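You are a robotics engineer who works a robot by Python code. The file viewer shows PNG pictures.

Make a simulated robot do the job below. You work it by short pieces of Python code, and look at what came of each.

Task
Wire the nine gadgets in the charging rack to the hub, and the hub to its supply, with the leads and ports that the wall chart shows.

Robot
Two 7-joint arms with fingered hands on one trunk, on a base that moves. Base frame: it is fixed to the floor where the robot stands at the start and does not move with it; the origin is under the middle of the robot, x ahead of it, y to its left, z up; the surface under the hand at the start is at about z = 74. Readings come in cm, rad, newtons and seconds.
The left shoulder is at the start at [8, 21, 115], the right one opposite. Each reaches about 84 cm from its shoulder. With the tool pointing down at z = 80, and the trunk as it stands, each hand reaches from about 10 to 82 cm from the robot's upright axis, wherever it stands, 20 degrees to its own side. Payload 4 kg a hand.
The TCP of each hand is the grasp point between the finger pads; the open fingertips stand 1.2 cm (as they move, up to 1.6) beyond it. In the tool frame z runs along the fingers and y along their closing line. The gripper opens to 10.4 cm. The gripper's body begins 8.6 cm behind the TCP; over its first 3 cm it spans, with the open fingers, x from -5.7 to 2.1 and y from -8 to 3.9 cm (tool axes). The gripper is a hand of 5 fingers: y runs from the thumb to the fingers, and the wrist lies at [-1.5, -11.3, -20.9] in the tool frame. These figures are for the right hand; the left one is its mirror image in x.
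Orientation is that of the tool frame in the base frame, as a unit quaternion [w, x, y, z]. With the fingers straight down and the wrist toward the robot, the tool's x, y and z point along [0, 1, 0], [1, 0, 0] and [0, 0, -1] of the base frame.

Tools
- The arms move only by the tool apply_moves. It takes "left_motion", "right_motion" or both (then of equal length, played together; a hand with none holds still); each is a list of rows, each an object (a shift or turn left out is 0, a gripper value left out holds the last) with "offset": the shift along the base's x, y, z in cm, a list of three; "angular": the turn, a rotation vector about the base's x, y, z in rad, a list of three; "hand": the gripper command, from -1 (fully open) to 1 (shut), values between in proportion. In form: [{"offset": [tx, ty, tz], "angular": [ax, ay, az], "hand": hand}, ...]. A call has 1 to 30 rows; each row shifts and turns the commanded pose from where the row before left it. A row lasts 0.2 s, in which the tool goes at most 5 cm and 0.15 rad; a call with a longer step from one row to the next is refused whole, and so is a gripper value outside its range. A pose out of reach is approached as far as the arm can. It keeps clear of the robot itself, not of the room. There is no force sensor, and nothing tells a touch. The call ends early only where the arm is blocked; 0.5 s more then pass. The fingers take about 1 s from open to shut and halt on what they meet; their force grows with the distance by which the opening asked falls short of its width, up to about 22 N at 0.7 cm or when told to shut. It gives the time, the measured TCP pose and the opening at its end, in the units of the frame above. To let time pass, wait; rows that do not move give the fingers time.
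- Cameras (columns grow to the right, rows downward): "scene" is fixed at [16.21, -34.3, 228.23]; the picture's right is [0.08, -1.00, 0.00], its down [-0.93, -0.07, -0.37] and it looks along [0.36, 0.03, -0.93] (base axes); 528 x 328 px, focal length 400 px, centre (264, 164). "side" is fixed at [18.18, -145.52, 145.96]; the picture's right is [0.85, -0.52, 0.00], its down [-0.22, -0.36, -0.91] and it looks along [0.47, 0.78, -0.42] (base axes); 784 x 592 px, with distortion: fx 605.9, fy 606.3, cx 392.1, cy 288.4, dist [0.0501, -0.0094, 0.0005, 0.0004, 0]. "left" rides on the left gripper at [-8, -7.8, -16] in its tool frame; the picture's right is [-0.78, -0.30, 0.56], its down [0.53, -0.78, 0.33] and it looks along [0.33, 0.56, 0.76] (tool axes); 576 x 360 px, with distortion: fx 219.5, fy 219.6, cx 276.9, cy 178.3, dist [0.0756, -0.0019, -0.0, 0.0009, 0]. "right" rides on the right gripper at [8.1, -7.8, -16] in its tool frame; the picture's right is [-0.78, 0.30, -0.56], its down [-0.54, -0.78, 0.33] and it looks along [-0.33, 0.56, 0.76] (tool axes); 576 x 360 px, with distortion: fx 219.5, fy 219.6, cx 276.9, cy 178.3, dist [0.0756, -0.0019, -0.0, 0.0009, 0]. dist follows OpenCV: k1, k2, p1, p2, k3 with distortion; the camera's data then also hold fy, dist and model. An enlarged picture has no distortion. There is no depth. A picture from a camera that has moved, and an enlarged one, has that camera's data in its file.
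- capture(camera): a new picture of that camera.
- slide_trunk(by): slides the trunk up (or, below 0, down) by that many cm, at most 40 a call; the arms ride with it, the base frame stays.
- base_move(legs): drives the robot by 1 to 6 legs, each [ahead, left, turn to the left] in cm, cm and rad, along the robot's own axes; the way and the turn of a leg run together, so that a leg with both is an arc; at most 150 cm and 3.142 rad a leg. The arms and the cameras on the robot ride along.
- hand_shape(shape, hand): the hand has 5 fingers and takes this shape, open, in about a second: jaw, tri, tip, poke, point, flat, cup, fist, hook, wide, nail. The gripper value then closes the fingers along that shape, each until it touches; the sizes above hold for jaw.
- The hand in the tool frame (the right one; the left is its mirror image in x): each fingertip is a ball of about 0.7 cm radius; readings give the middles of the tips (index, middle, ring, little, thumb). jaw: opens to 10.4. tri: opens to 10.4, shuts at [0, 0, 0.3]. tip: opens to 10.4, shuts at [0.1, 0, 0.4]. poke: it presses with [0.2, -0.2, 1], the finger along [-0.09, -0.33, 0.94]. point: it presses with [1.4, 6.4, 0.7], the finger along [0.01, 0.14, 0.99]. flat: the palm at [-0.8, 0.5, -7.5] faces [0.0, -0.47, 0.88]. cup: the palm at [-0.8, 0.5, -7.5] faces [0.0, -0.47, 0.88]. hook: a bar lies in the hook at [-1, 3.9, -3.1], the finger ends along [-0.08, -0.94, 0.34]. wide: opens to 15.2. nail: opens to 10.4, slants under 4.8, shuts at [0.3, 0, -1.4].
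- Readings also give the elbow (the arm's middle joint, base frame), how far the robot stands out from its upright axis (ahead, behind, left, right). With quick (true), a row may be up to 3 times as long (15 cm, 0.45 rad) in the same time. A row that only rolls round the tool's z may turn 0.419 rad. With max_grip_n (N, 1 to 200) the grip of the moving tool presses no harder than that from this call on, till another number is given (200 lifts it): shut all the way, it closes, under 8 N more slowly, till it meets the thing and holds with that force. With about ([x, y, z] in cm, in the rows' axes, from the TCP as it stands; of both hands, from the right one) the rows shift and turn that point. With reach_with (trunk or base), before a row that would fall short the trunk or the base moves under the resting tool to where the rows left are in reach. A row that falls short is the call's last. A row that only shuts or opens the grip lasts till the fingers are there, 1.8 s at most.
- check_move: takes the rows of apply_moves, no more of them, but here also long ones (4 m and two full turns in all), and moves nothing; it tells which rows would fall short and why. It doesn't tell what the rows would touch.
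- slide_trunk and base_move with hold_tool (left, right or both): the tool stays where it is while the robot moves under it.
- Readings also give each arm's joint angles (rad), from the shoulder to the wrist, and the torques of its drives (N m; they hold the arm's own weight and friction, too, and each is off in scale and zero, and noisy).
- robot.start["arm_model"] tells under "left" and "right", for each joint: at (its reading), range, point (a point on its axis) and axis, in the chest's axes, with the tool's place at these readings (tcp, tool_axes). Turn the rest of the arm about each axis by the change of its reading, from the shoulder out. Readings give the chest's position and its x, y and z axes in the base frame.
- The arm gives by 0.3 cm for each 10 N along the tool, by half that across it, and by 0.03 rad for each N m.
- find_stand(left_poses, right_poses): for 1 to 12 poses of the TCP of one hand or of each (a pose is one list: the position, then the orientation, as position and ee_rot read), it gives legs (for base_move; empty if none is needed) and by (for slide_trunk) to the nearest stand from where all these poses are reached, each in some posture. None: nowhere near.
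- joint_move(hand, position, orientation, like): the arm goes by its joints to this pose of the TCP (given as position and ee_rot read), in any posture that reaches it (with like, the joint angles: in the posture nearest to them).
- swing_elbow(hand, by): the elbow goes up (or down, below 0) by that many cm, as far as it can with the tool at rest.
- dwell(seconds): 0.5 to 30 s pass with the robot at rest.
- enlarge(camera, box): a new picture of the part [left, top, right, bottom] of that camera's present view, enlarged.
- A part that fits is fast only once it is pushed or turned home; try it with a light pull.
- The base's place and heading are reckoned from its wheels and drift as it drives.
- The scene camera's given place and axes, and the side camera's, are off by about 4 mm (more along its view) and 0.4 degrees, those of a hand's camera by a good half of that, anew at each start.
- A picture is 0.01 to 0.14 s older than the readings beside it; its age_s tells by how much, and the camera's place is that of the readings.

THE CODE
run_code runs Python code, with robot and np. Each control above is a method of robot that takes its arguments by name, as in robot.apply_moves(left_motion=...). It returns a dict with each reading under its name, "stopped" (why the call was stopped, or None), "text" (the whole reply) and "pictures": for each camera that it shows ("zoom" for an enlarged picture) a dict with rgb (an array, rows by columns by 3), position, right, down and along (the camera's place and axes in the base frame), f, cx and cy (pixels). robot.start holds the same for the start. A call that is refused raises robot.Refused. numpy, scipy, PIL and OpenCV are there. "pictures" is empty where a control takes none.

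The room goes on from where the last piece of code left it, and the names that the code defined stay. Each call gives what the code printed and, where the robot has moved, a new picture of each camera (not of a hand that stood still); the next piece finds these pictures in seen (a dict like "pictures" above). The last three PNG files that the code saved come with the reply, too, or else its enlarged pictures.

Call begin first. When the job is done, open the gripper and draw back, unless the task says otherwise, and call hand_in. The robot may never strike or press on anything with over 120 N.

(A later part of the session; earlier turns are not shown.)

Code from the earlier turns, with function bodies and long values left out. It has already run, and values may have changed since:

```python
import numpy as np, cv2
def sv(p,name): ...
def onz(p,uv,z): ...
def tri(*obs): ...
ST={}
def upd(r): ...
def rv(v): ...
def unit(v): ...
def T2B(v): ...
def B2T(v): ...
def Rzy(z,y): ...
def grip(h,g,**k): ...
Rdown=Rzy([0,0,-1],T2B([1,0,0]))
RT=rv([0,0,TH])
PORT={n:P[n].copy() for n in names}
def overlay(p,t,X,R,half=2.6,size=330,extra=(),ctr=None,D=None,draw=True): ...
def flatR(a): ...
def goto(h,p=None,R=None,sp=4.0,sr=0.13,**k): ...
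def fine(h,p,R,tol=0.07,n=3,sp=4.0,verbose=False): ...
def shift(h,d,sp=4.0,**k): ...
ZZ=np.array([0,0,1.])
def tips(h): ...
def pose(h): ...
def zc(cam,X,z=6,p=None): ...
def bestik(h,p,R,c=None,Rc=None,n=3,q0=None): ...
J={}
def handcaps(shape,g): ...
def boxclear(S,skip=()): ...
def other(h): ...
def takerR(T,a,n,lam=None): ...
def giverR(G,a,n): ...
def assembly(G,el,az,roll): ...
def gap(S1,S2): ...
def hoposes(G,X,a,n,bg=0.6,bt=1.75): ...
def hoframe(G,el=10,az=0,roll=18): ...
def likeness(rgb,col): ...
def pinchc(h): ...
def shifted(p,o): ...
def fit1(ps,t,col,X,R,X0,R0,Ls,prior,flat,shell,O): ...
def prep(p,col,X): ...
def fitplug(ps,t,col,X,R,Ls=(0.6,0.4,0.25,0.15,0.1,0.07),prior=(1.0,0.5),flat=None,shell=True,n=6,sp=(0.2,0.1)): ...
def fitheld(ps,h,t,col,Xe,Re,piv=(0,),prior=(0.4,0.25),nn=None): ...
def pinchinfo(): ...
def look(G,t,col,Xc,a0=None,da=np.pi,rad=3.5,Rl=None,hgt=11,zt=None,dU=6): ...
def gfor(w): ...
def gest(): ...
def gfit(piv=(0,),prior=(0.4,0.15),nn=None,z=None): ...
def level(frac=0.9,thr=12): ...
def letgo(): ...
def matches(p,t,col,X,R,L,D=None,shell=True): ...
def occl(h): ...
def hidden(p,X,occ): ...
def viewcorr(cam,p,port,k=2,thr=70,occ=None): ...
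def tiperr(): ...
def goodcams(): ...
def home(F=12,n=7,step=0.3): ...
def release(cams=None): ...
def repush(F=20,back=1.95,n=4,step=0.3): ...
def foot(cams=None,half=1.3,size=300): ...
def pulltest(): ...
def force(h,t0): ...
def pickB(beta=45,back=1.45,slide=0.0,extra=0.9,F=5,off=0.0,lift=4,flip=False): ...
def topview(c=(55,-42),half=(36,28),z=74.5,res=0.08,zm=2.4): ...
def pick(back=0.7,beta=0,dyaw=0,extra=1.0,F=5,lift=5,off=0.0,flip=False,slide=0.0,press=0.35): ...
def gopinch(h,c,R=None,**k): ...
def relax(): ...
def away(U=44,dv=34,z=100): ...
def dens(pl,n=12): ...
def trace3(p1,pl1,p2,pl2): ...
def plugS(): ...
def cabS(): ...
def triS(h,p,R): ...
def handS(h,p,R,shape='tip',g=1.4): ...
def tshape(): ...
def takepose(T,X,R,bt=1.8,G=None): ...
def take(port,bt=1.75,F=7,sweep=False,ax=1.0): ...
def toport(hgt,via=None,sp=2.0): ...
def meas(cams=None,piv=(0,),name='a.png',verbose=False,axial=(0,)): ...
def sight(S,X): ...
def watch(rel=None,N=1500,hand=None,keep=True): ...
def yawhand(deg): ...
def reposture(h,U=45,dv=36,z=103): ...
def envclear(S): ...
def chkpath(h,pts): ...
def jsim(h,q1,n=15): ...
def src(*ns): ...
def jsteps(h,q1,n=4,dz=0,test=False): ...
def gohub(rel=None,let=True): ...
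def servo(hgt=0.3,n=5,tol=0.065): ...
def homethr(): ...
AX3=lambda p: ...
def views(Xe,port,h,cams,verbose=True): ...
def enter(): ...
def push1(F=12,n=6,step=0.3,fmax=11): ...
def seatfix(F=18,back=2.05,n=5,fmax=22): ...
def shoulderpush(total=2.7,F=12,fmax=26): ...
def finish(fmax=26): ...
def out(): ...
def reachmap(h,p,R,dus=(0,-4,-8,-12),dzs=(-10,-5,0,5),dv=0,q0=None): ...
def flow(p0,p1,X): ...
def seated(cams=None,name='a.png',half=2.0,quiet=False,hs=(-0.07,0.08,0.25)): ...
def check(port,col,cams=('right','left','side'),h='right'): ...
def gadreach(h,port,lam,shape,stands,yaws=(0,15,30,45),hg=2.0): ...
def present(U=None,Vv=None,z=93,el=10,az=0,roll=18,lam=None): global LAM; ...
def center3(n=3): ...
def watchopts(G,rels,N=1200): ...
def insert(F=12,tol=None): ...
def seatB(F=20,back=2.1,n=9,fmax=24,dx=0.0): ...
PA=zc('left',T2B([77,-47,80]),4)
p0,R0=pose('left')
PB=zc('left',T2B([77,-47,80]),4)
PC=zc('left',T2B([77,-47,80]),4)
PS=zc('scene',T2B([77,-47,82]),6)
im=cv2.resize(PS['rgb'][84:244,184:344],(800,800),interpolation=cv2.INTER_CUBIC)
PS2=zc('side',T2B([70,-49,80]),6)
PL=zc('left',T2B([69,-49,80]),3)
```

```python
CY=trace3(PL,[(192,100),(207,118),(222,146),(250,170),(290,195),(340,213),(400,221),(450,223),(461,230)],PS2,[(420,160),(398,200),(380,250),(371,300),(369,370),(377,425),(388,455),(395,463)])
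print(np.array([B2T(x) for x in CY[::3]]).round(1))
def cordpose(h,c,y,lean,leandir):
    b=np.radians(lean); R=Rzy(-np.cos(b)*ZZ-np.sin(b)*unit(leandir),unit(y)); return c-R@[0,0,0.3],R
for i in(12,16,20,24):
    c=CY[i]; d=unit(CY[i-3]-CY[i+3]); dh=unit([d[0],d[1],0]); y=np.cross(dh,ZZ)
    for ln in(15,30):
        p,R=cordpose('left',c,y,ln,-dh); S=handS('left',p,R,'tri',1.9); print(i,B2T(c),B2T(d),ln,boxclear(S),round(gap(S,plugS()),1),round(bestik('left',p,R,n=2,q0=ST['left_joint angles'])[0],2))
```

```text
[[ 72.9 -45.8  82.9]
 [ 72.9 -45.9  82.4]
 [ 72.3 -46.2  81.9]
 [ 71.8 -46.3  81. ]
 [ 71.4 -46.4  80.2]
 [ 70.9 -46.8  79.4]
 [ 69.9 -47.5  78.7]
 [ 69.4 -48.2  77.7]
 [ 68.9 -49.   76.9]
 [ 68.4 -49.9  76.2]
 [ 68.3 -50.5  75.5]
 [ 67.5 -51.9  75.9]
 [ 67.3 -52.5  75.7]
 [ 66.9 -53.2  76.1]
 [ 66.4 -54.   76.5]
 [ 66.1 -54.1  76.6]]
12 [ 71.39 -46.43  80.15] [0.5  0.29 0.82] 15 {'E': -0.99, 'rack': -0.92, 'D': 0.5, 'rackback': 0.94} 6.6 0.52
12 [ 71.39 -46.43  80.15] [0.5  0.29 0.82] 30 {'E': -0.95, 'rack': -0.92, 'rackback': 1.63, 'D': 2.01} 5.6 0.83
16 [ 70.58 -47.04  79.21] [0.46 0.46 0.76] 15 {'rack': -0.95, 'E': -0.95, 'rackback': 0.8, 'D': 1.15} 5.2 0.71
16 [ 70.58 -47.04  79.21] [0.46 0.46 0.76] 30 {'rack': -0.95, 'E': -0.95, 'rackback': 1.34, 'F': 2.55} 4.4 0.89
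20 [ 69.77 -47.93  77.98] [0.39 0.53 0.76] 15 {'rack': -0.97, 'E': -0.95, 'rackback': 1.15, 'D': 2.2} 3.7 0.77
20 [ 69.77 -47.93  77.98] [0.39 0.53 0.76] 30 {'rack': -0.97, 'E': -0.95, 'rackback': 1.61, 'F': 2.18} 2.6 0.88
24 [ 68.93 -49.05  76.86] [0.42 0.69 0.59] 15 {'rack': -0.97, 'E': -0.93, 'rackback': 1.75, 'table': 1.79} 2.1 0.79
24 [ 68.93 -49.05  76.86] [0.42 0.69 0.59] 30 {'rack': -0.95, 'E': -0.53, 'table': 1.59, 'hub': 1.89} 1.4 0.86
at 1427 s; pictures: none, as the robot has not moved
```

```python
for i in(16,18,20):
    c=CY[i]
    for ln in(30,40):
      for yy in(0,-0.15):
        y=unit(T2B([yy,-1,0])); dh=np.cross(ZZ,y); p,R=cordpose('left',c,y,ln,-dh); S=handS('left',p,R,'tri',1.7); print(i,B2T(c).round(1),ln,yy,boxclear(S),round(gap(S,plugS()),1),round(bestik('left',p,R,n=1,q0=ST['left_joint angles'])[0],2))
```

```text
16 [ 70.6 -47.   79.2] 30 0 {'rack': -0.06, 'E': 0.62, 'D': 3.05, 'rackback': 3.34} 5.3 0.5
16 [ 70.6 -47.   79.2] 30 -0.15 {'rack': 0.18, 'E': 0.83, 'D': 3.02, 'rackback': 3.54} 5.0 0.29
16 [ 70.6 -47.   79.2] 40 0 {'rack': 0.02, 'E': 1.34, 'D': 3.61, 'table': 3.83} 3.9 0.7
16 [ 70.6 -47.   79.2] 40 -0.15 {'rack': 0.26, 'E': 1.57, 'D': 3.37, 'table': 3.83} 3.6 0.54
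18 [ 69.9 -47.5  78.7] 30 0 {'rack': 0.57, 'E': 1.26, 'table': 3.44, 'D': 3.84} 4.7 0.55
18 [ 69.9 -47.5  78.7] 30 -0.15 {'rack': 0.81, 'E': 1.46, 'table': 3.44, 'D': 3.82} 4.3 0.36
18 [ 69.9 -47.5  78.7] 40 0 {'rack': 0.65, 'E': 1.97, 'table': 3.32, 'hub': 4.16} 3.2 0.73
18 [ 69.9 -47.5  78.7] 40 -0.15 {'rack': 0.89, 'E': 2.2, 'table': 3.32, 'hub': 3.7} 2.9 0.58
20 [ 69.8 -47.9  78. ] 30 0 {'rack': 0.75, 'E': 1.44, 'table': 2.72, 'hub': 4.05} 4.1 0.54
20 [ 69.8 -47.9  78. ] 30 -0.15 {'rack': 0.99, 'E': 1.64, 'table': 2.72, 'hub': 3.61} 3.7 0.35
20 [ 69.8 -47.9  78. ] 40 0 {'rack': 0.83, 'E': 2.15, 'table': 2.6, 'hub': 3.59} 2.6 0.72
20 [ 69.8 -47.9  78. ] 40 -0.15 {'rack': 1.07, 'E': 2.38, 'table': 2.6, 'hub': 3.09} 2.3 0.57
at 1427 s; pictures: none, as the robot has not moved
```

```python
goto('right',T2B([40,-100,98]),Rdown)
c=CY[18]; y=unit(T2B([-0.1,-1,0])); dh=np.cross(ZZ,y); pc_,Rc_=cordpose('left',c,y,35,-dh)
way=[(T2B([60,-44,100]),Rc_),(pc_-5*Rc_[:,2]+[0,0,6],Rc_),(pc_-4*Rc_[:,2],Rc_),(pc_-1.8*Rc_[:,2],Rc_)]; ck=chkpath('left',way+[(pc_,Rc_)]); print(ck)
if ck.startswith('every'):
    grip('left',0.58)
    for p,R in way: goto('left',p,R,sp=2)
    sv(np.hstack([overlay(zc(k,c,4 if k=='left' else 6),'C',c,Rc_,half=4,size=330,draw=False,ctr=c,extra=[c]+list(tips('left'))) for k in('left','right','side')]),'a.png'); print(ST['left_joint angles'])
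```

```text
every row is in reach
[0.469, 1.042, -1.239, 0.738, 1.768, -0.88, -2.021]
at 1440 s; pictures: scene, right, left, side, a.png
```

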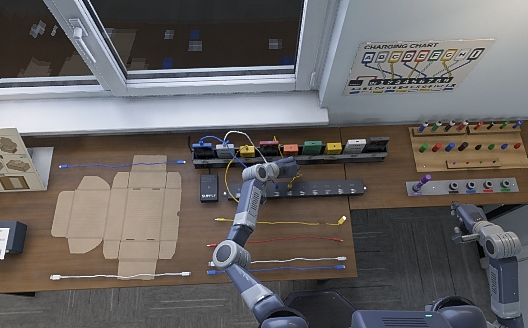

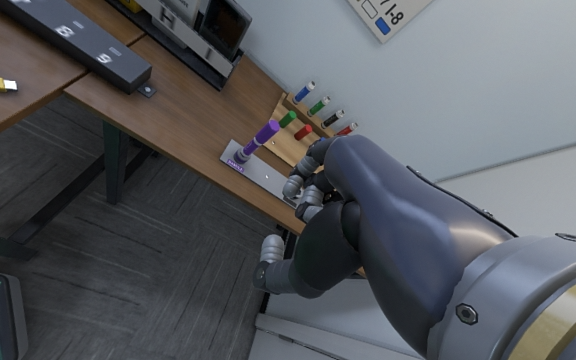

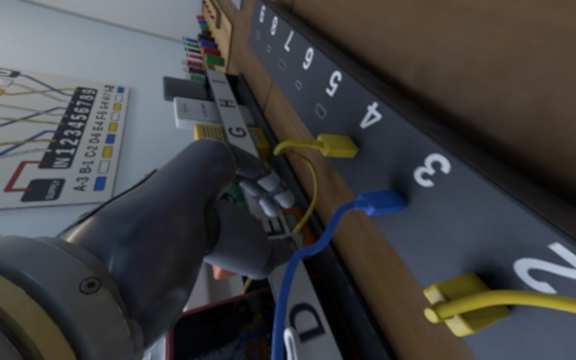

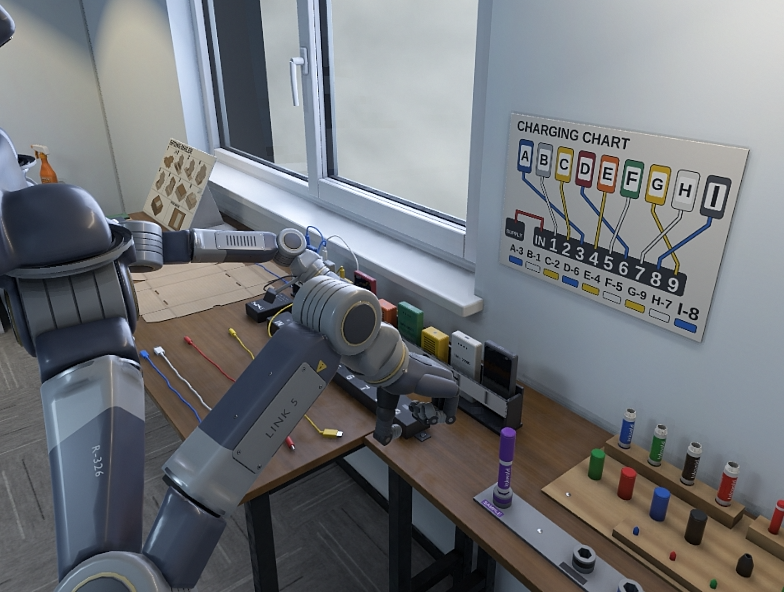

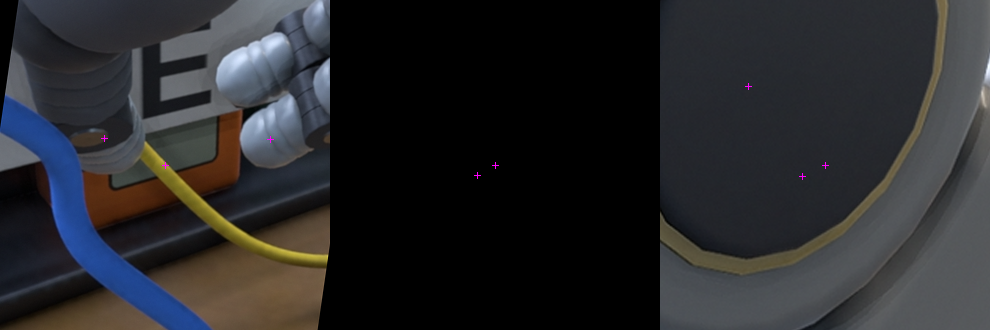

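```python
goto('right',T2B([38,-104,84]),Rdown)
fine('left',pc_+0.1*Rc_[:,2],Rc_,n=1,sp=0.8); grip('left',1.0,max_grip_n=6); upd(robot.dwell(seconds=0.5))
a=np.hstack([overlay(zc(k,c,4 if k=='left' else 6),'C',c,Rc_,half=4,size=400,draw=False,ctr=c) for k in('left','side')])
t0=np.array(ST['left_joint torques']); shift('left',T2B([-1.2,0,8]),sp=0.8); c2=pinchc('left')+T2B([2,0,-2]); print(force('left',t0))
b=np.hstack([overlay(zc(k,c2,2 if k=='left' else 6),'C',c,Rc_,half=8,size=400,draw=False,ctr=c2) for k in('left','side')]); sv(np.vstack([a,b]),'a.png')
```

```text
[ 4.  -0.9 -1.5]
at 1447 s; pictures: scene, right, left, side, a.png
```

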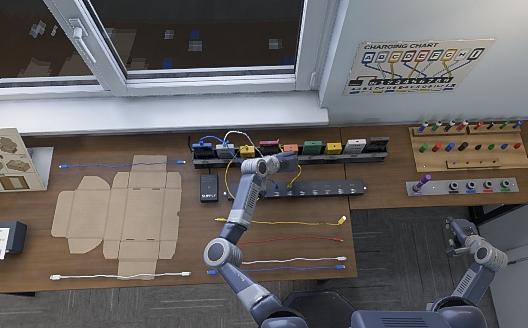

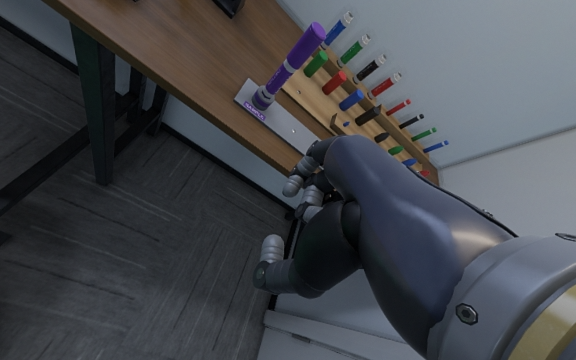

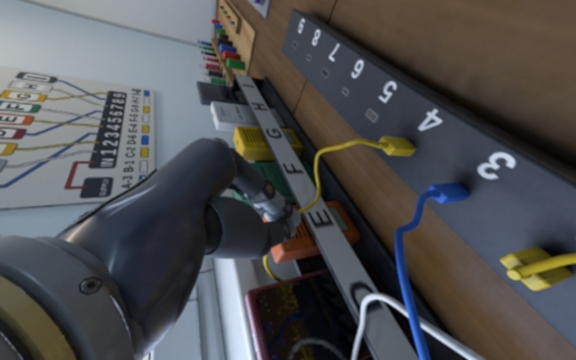

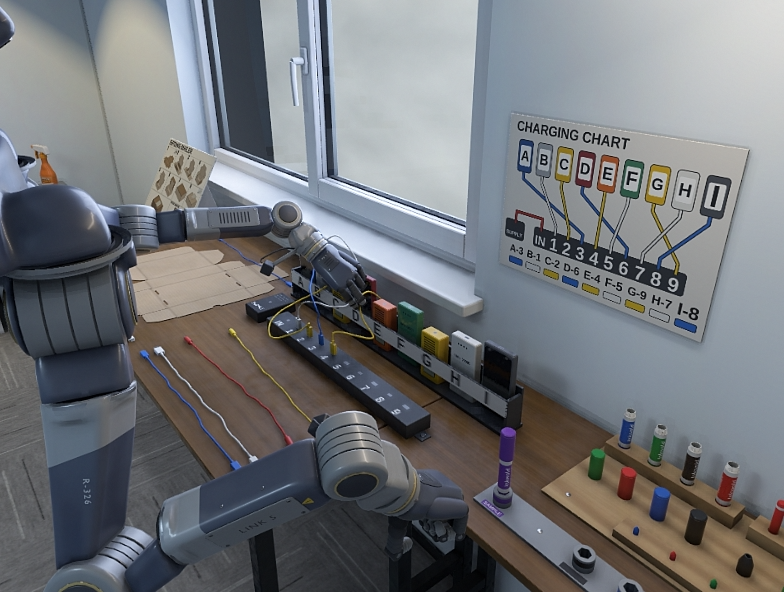

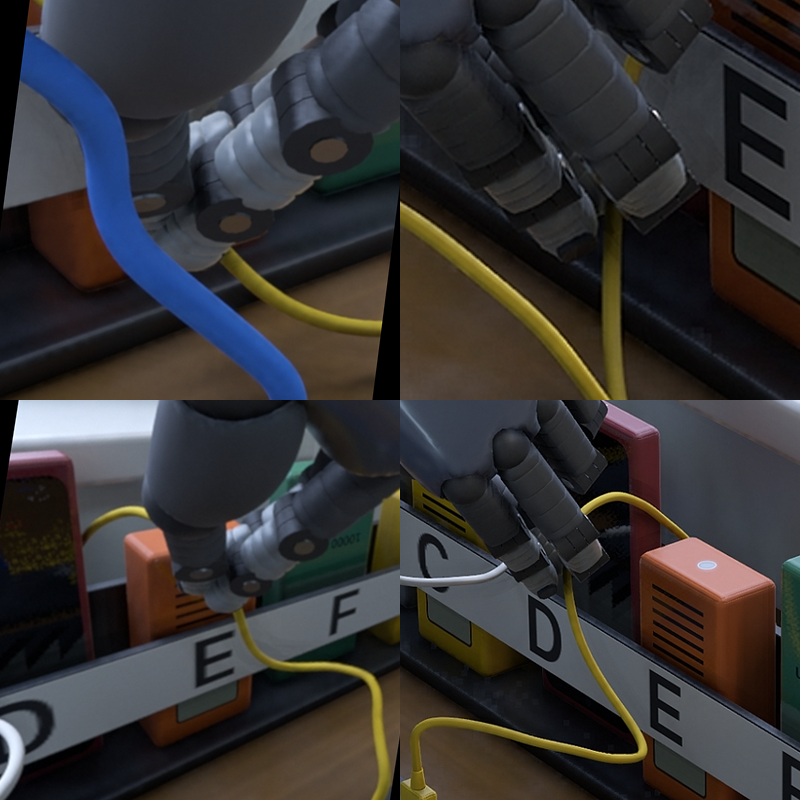

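```python
gopinch('left',T2B([67,-48.3,93]),sp=0.8); gopinch('left',T2B([64.5,-48.5,98]),sp=0.7); c2=T2B([70,-48,89])
sv(np.hstack([overlay(zc(k,c2,1.5 if k=='left' else 4),'C',c,Rc_,half=13,size=500,draw=False,ctr=c2) for k in('left','side')]),'a.png')
```

```text
at 1452 s; pictures: scene, left, side, a.png
```

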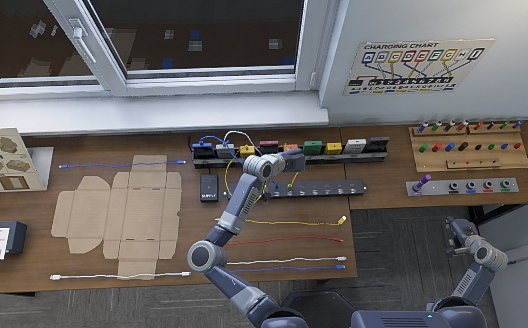

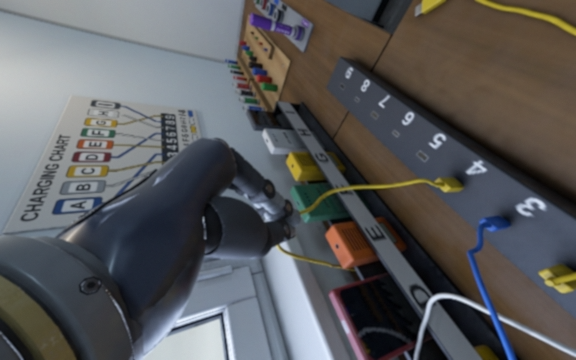

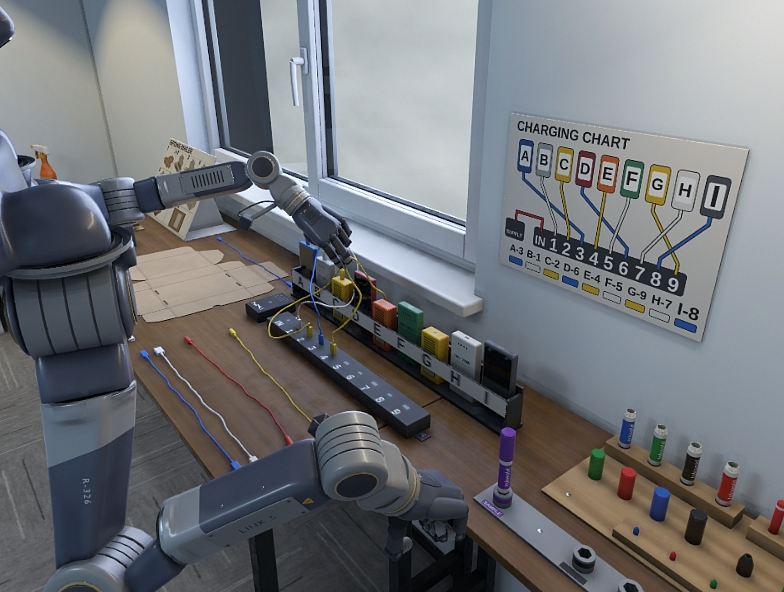

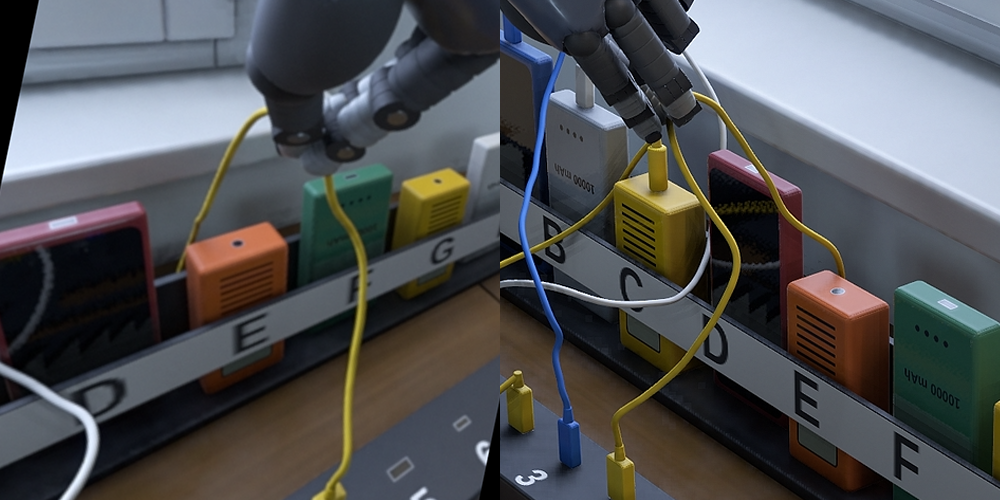

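```python
ims=[]
for tgt in([61,-48.7,100.3],[57,-49,100.3]):
    gopinch('left',T2B(tgt),sp=0.6); c2=T2B([71,-48,88])
    ims.append(np.hstack([overlay(zc(k,c2,1.5 if k=='left' else 4),'C',c,Rc_,half=13,size=450,draw=False,ctr=c2) for k in('left','side')]))
sv(np.vstack(ims),'a.png')
```

```text
at 1458 s; pictures: scene, left, side, a.png
```

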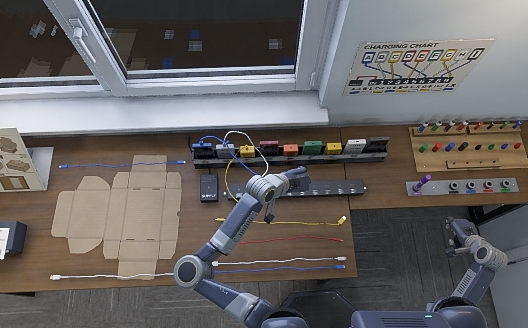

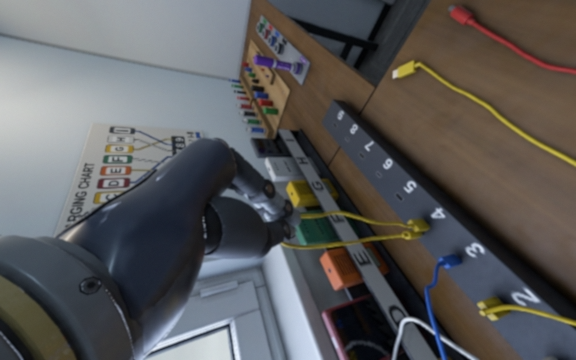

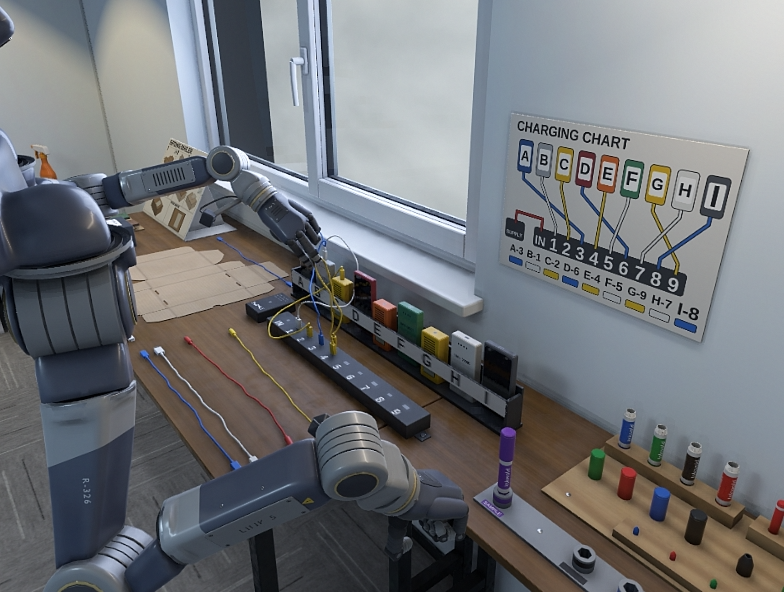

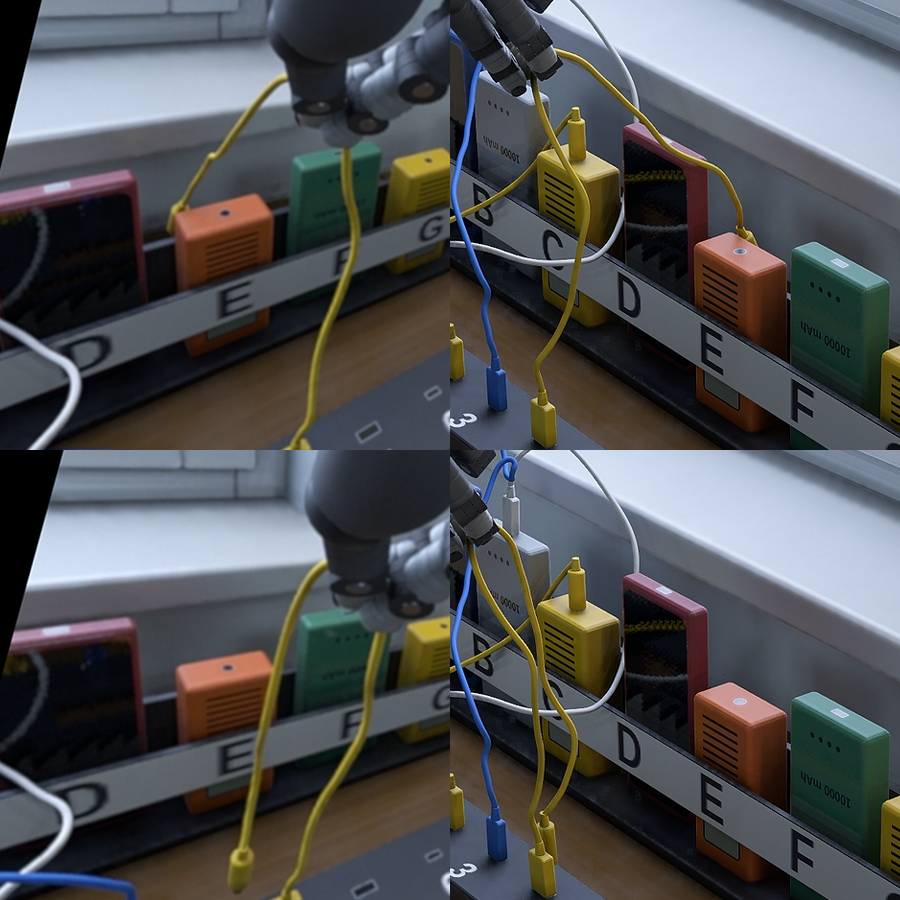

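```python
ims=[]
for tgt in([57,-48,101.8],[52.5,-48,101],[49,-48.5,99]):
    gopinch('left',T2B(tgt),sp=0.5); upd(robot.dwell(seconds=0.7)); c2=T2B([57,-48,81])
    ims.append(np.hstack([overlay(zc(k,c2,2 if k=='left' else 6),'C',c,Rc_,half=9,size=330,draw=False,ctr=c2) for k in('left','side','scene')]))
sv(np.vstack(ims),'a.png')
```

```text
at 1475 s; pictures: scene, left, side, a.png
```

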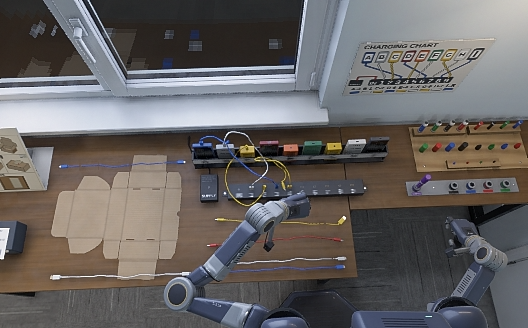

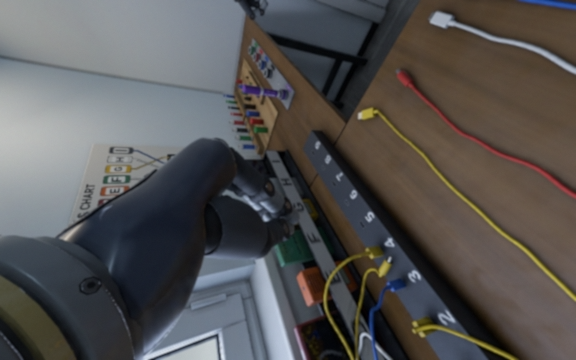

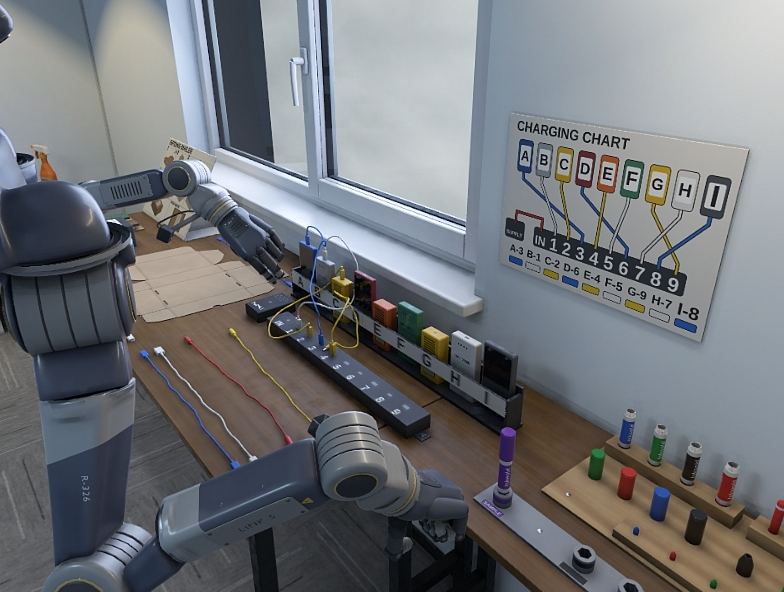

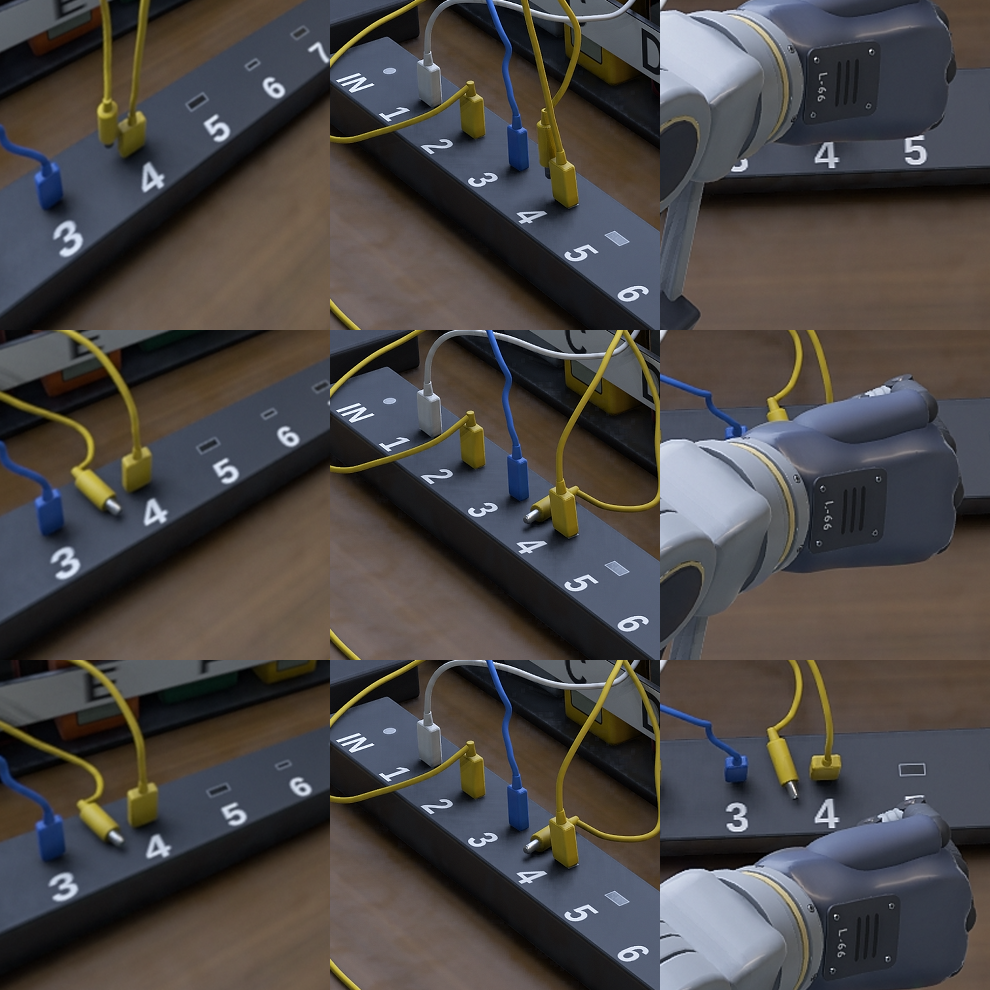

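```python
grip('left',0.6); ZH=PORT['4'][2]
gopinch('left',T2B([52,-44,90]),sp=2)
X0=T2B([60.5,-46.6,ZH+0.55]); ps=views(X0,'5','left',('left','side','scene'),True)
for p in ps: p.pop('occ',None)
X2,R2,s=fitplug(ps,'B','yellow',X0,flatR(T2B([-0.95,-0.3,0])),flat=ZH+0.55,n=4); print(B2T(X2),B2T(R2[:,2]),s)
a=np.hstack([overlay(p,'B',X2,R2,half=3.5,size=280) for p in ps]); J['h']='left'
sv(np.vstack([a,check('4','yellow',('left','side','scene')),check('3','blue',('left','side','scene'))]),'a.png')
```

```text
left [('6', [-0.18, -0.26, 0.08], 153), ('7', [-0.15, -0.25, 0.17], 129), ('8', [-0.16, -0.22, 0.17], 105)]
[ 60.63 -46.38  77.91] [-0.97 -0.25  0.  ] [66. 15. 45.]
4 seated: gap -0.0 [70. 54. 35.] tip-port [ 0.03  0.02 -0.9 ] tilt(U,V) [ 3.3 -0.1] yaw 0.3
3 seated: gap -0.06 [49. 59. 22.] tip-port [-0.    0.01 -0.71] tilt(U,V) [-0.8 -0.1] yaw 1.6
at 1480 s; pictures: scene, left, side, a.png
```

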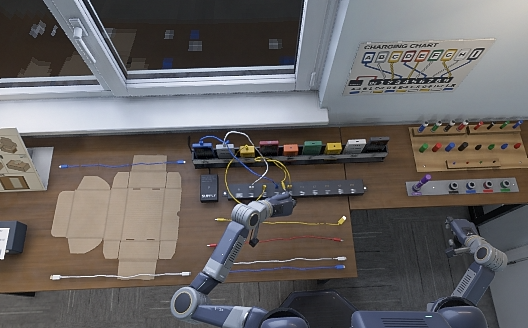

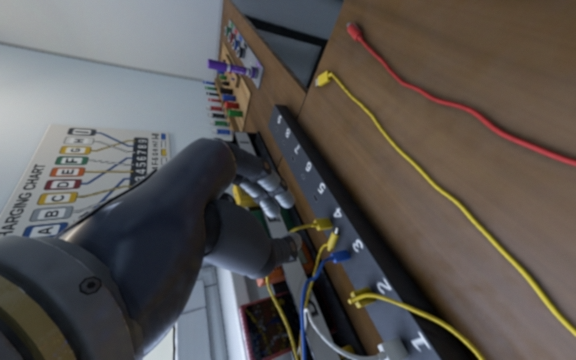

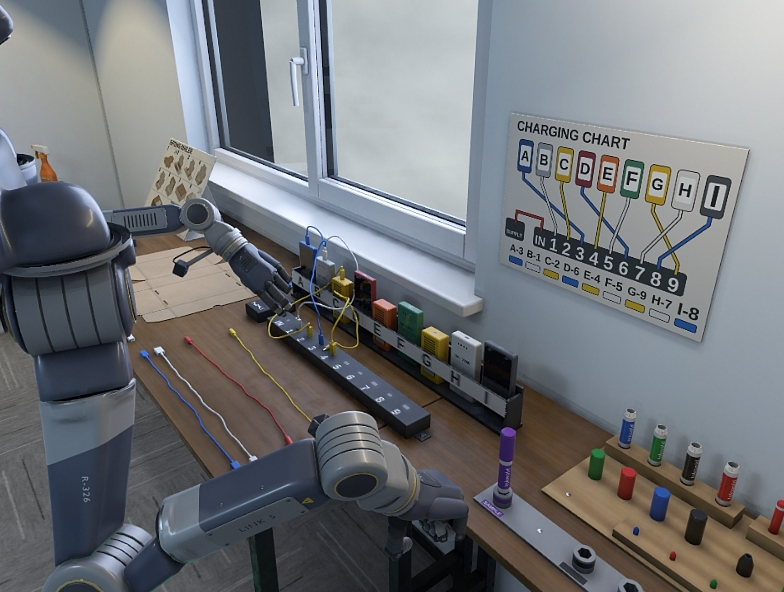

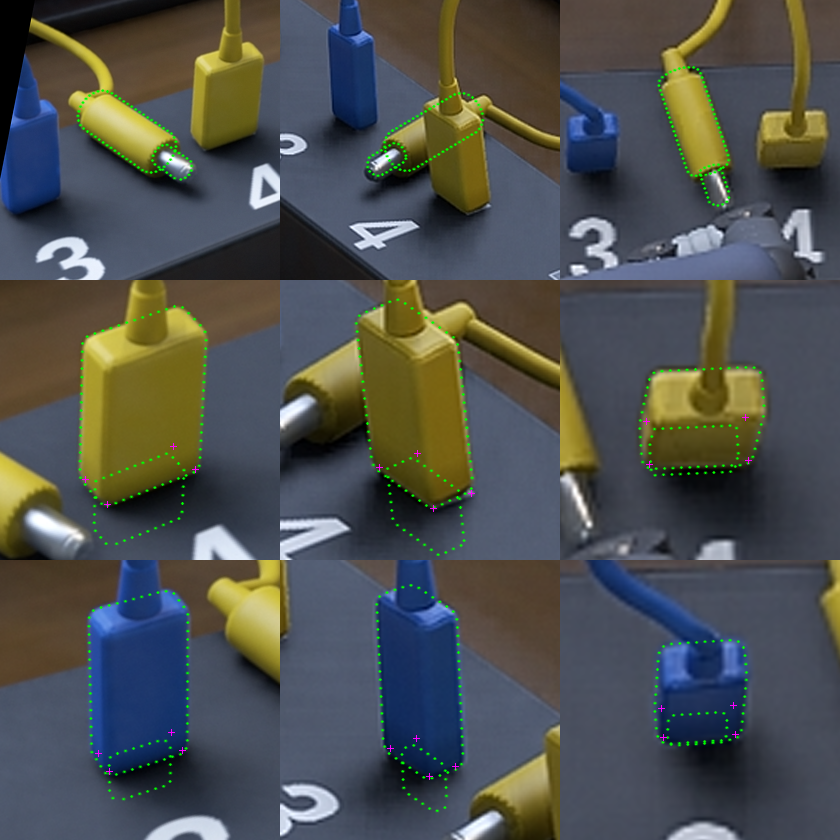

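```python
upd(robot.hand_shape(shape='tip',hand='left')); grip('left',gfor(1.35))
y=unit(T2B([-0.05,-1,0])); dh=np.cross(ZZ,y); b=np.radians(28); Rc_=Rzy(-np.cos(b)*ZZ+np.sin(b)*dh,y)
def shelltarget():
    p=zc('left',X2,4); X3,R3,s=fitplug([p],'B','yellow',X2,R2,prior=(0.4,0.1),flat=ZH+0.55-0.1,n=3); c=X3+0.62*R3[:,2]+T2B([0,0.12,0]); c[2]=ZH+0.68
    print('raw',B2T(X3),s); return c,p,X3,R3
c,p,X3,R3=shelltarget()
ck=chkpath('left',[(c+T2B([-3,0,4]),Rc_),(c,Rc_)]); print(ck)
gopinch('left',c+T2B([-3,0,4]),Rc_,sp=1.5); gopinch('left',c+T2B([-1.2,0,1.3]),Rc_,sp=1); c,p,X3,R3=shelltarget()
sv(np.hstack([overlay(p,'B',X3,R3,half=3.5,size=400,extra=[c]+list(tips('left')),ctr=c),overlay(zc('side',c,6),'B',X2,R2,half=3.5,size=400,extra=list(tips('left')),ctr=c)]),'a.png'); print(ST['left_fingertips'])
```

```text
raw [ 60.7  -46.07  77.81] [68.]
every row is in reach
raw [ 60.96 -46.29  77.81] [32.]
[[-0.05, 1.42, 0.36], [0.89, -0.34, -4.71], [2.48, -0.69, -5.61], [3.61, -0.8, -6.19], [-0.03, -1.46, 0.26]]
at 1486 s; pictures: scene, left, side, a.png
```

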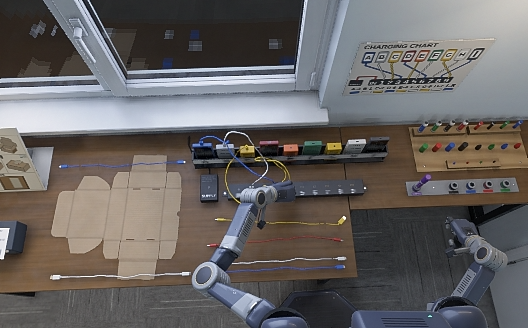

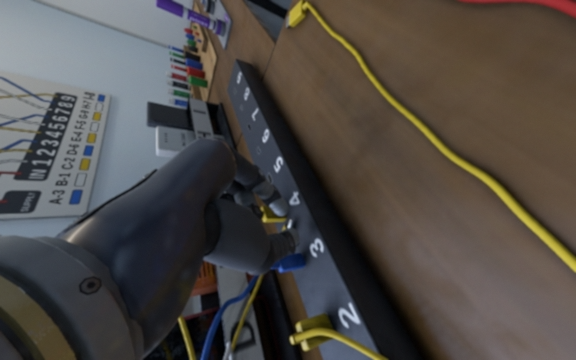

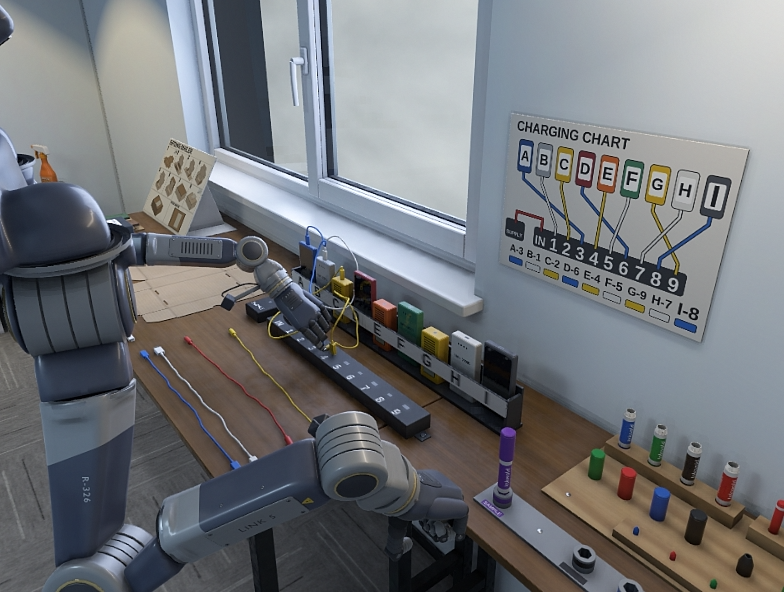

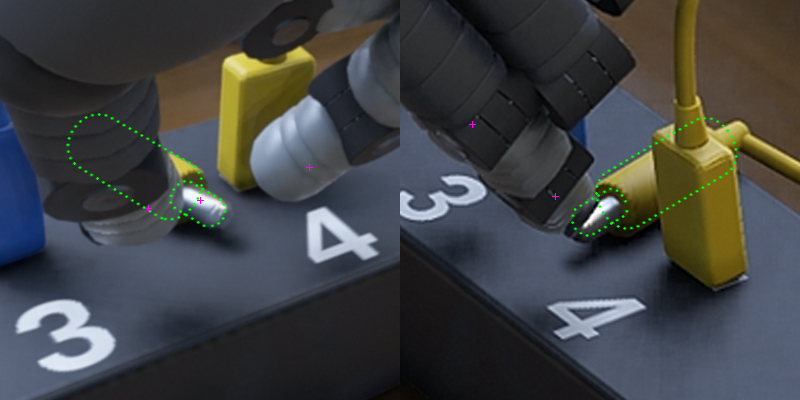

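```python
c=T2B([59.98,-46.45,ZH+0.70]); gopinch('left',c+T2B([-0.3,0,0.5]),Rc_,sp=0.5); e=c-pinchc('left'); shift('left',e,sp=0.3); print(B2T(pinchc('left')))
sh=lambda:np.hstack([overlay(zc(k,c,4 if k=='left' else 6),'B',X2,R2,half=3.5,size=330,ctr=c,draw=False) for k in('left','side')])
a=sh(); grip('left',1.0,max_grip_n=6); upd(robot.dwell(seconds=0.4)); print(ST['left_opening'],ST['left_fingertips'][0],ST['left_fingertips'][4]); b=sh()
shift('left',T2B([-2.6,0,0.15]),sp=0.4); sv(np.vstack([a,b,sh()]),'a.png')
```

```text
[ 59.91 -46.45  78.08]
Traceback (most recent call last):
  File "code199", line 3, in <module>
    a=sh(); grip('left',1.0,max_grip_n=6); upd(robot.dwell(seconds=0.4)); print(ST['left_opening'],ST['left_fingertips'][0],ST['left_fingertips'][4]); b=sh()
                                               ~~~~~~~~~~~^^^^^^^^^^^^^
Refused: 0.4 is not a number from 0.5 to 30
at 1490 s; pictures: scene, left, side, 4599_zoom.png, 4601_zoom.png
```

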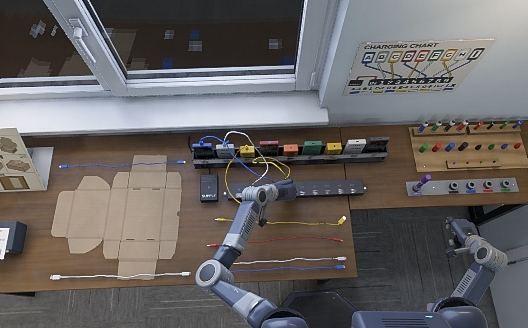

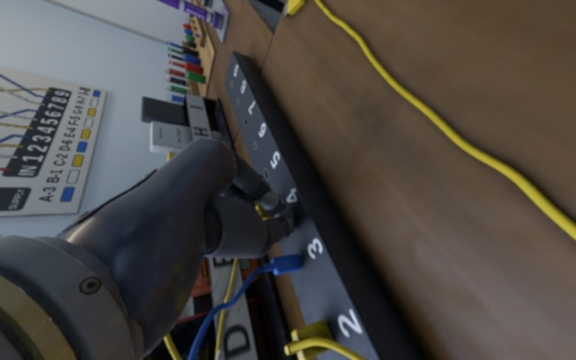

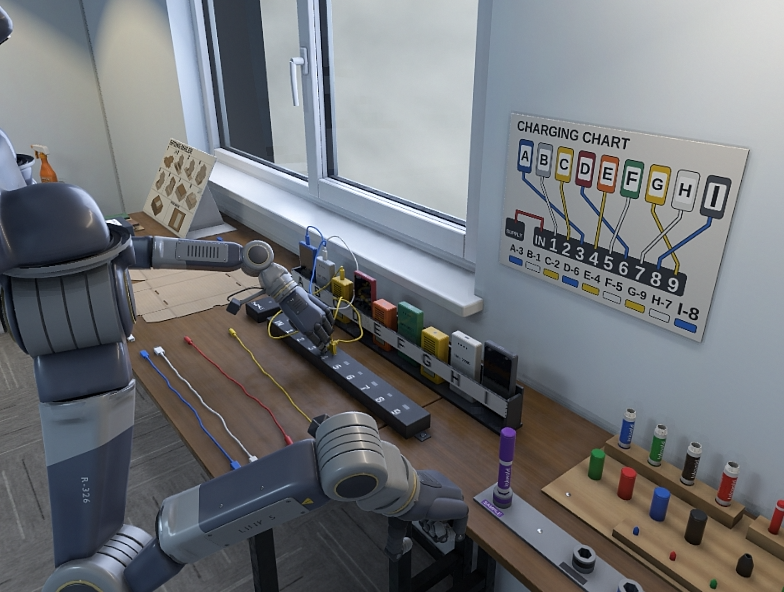

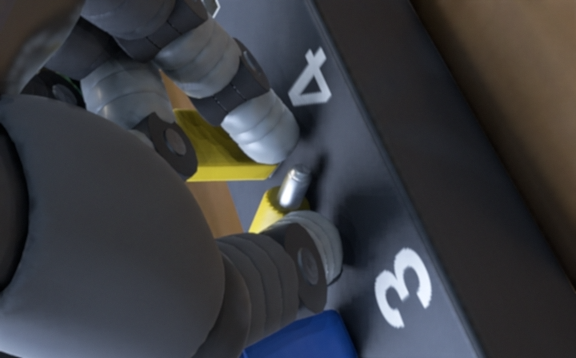

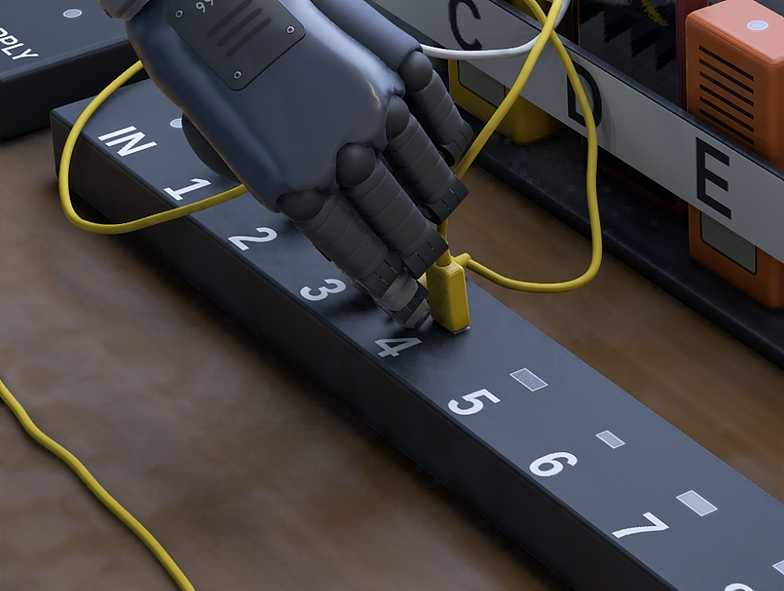

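```python
upd(robot.dwell(seconds=0.5)); print(ST['left_opening'],ST['left_fingertips'][0],ST['left_fingertips'][4]); b=sh()
shift('left',T2B([-2.6,0,0.15]),sp=0.4); sv(np.vstack([b,sh()]),'a.png')
```

```text
0.0 [-0.32, 0.39, 0.39] [0.09, -0.25, 0.34]
at 1492 s; pictures: scene, left, side, a.png
```

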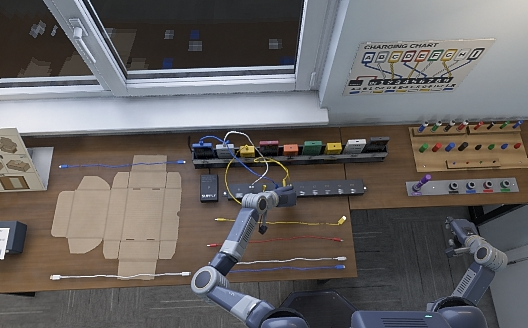

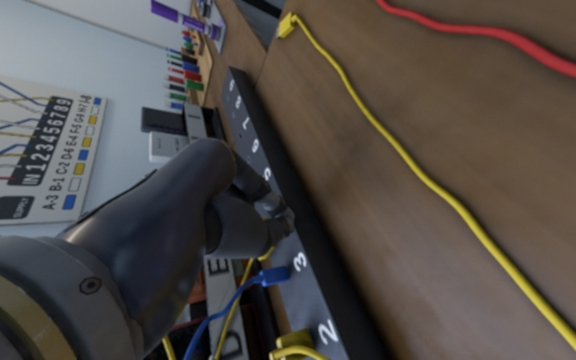

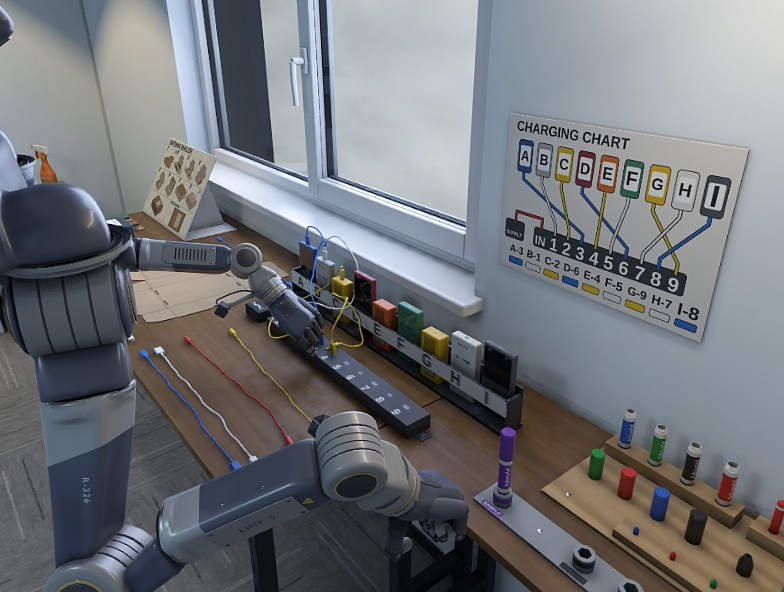

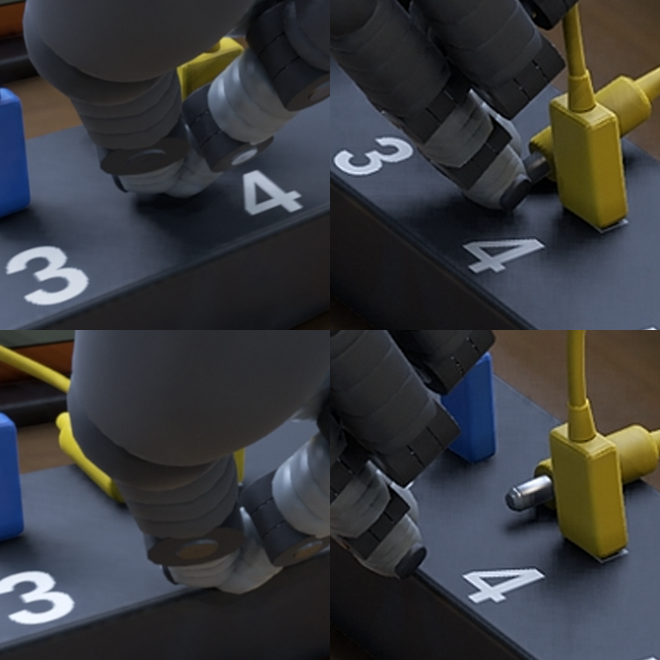

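```python
shift('left',T2B([-3,0,6]),sp=2); upd(robot.hand_shape(shape='poke',hand='left'))
Rp_=rv(T2B([0,-np.radians(35),0]))@Rdown; print((RT.T@Rp_).round(2),ST['left_fingertips'])
def tipgo(h,c,R,**k):
    loc=np.array(ST[h+'_fingertips'][0]); return goto(h,c-R@loc,R,**k)
tipgo('left',T2B([56,-46,85]),Rp_,sp=2); print(ST['left_joint angles'])
X0=T2B([61.3,-46.3,ZH+0.55]); ps=views(X0,'5','left',('left','side','scene'),True)
for p in ps: p.pop('occ',None)
X2,R2,s=fitplug(ps,'B','yellow',X0,flatR(T2B([-0.97,-0.2,0])),flat=ZH+0.55,n=4); print(B2T(X2),B2T(R2[:,2]),s)
sv(np.hstack([overlay(p,'B',X2,R2,half=3.5,size=330) for p in ps]),'a.png')
```

```text
[[-0.    0.82  0.57]
 [ 1.    0.   -0.  ]
 [-0.    0.57 -0.82]] [[-0.18, 0.38, 0.43], [0.99, -0.28, -4.26], [2.53, -0.65, -4.94], [3.86, -0.92, -5.63], [-1.21, -0.03, -3.83]]
[1.881, 0.103, -2.115, 1.785, -0.367, -0.527, 0.476]
  left [('6', [0.1, -0.05, 0.14], 178), ('7', [0.07, -0.05, 0.13], 192)]
[ 61.14 -46.58  77.91] [-1.   -0.04  0.  ] [48. 31. 32.]
at 1498 s; pictures: scene, left, side, a.png
```

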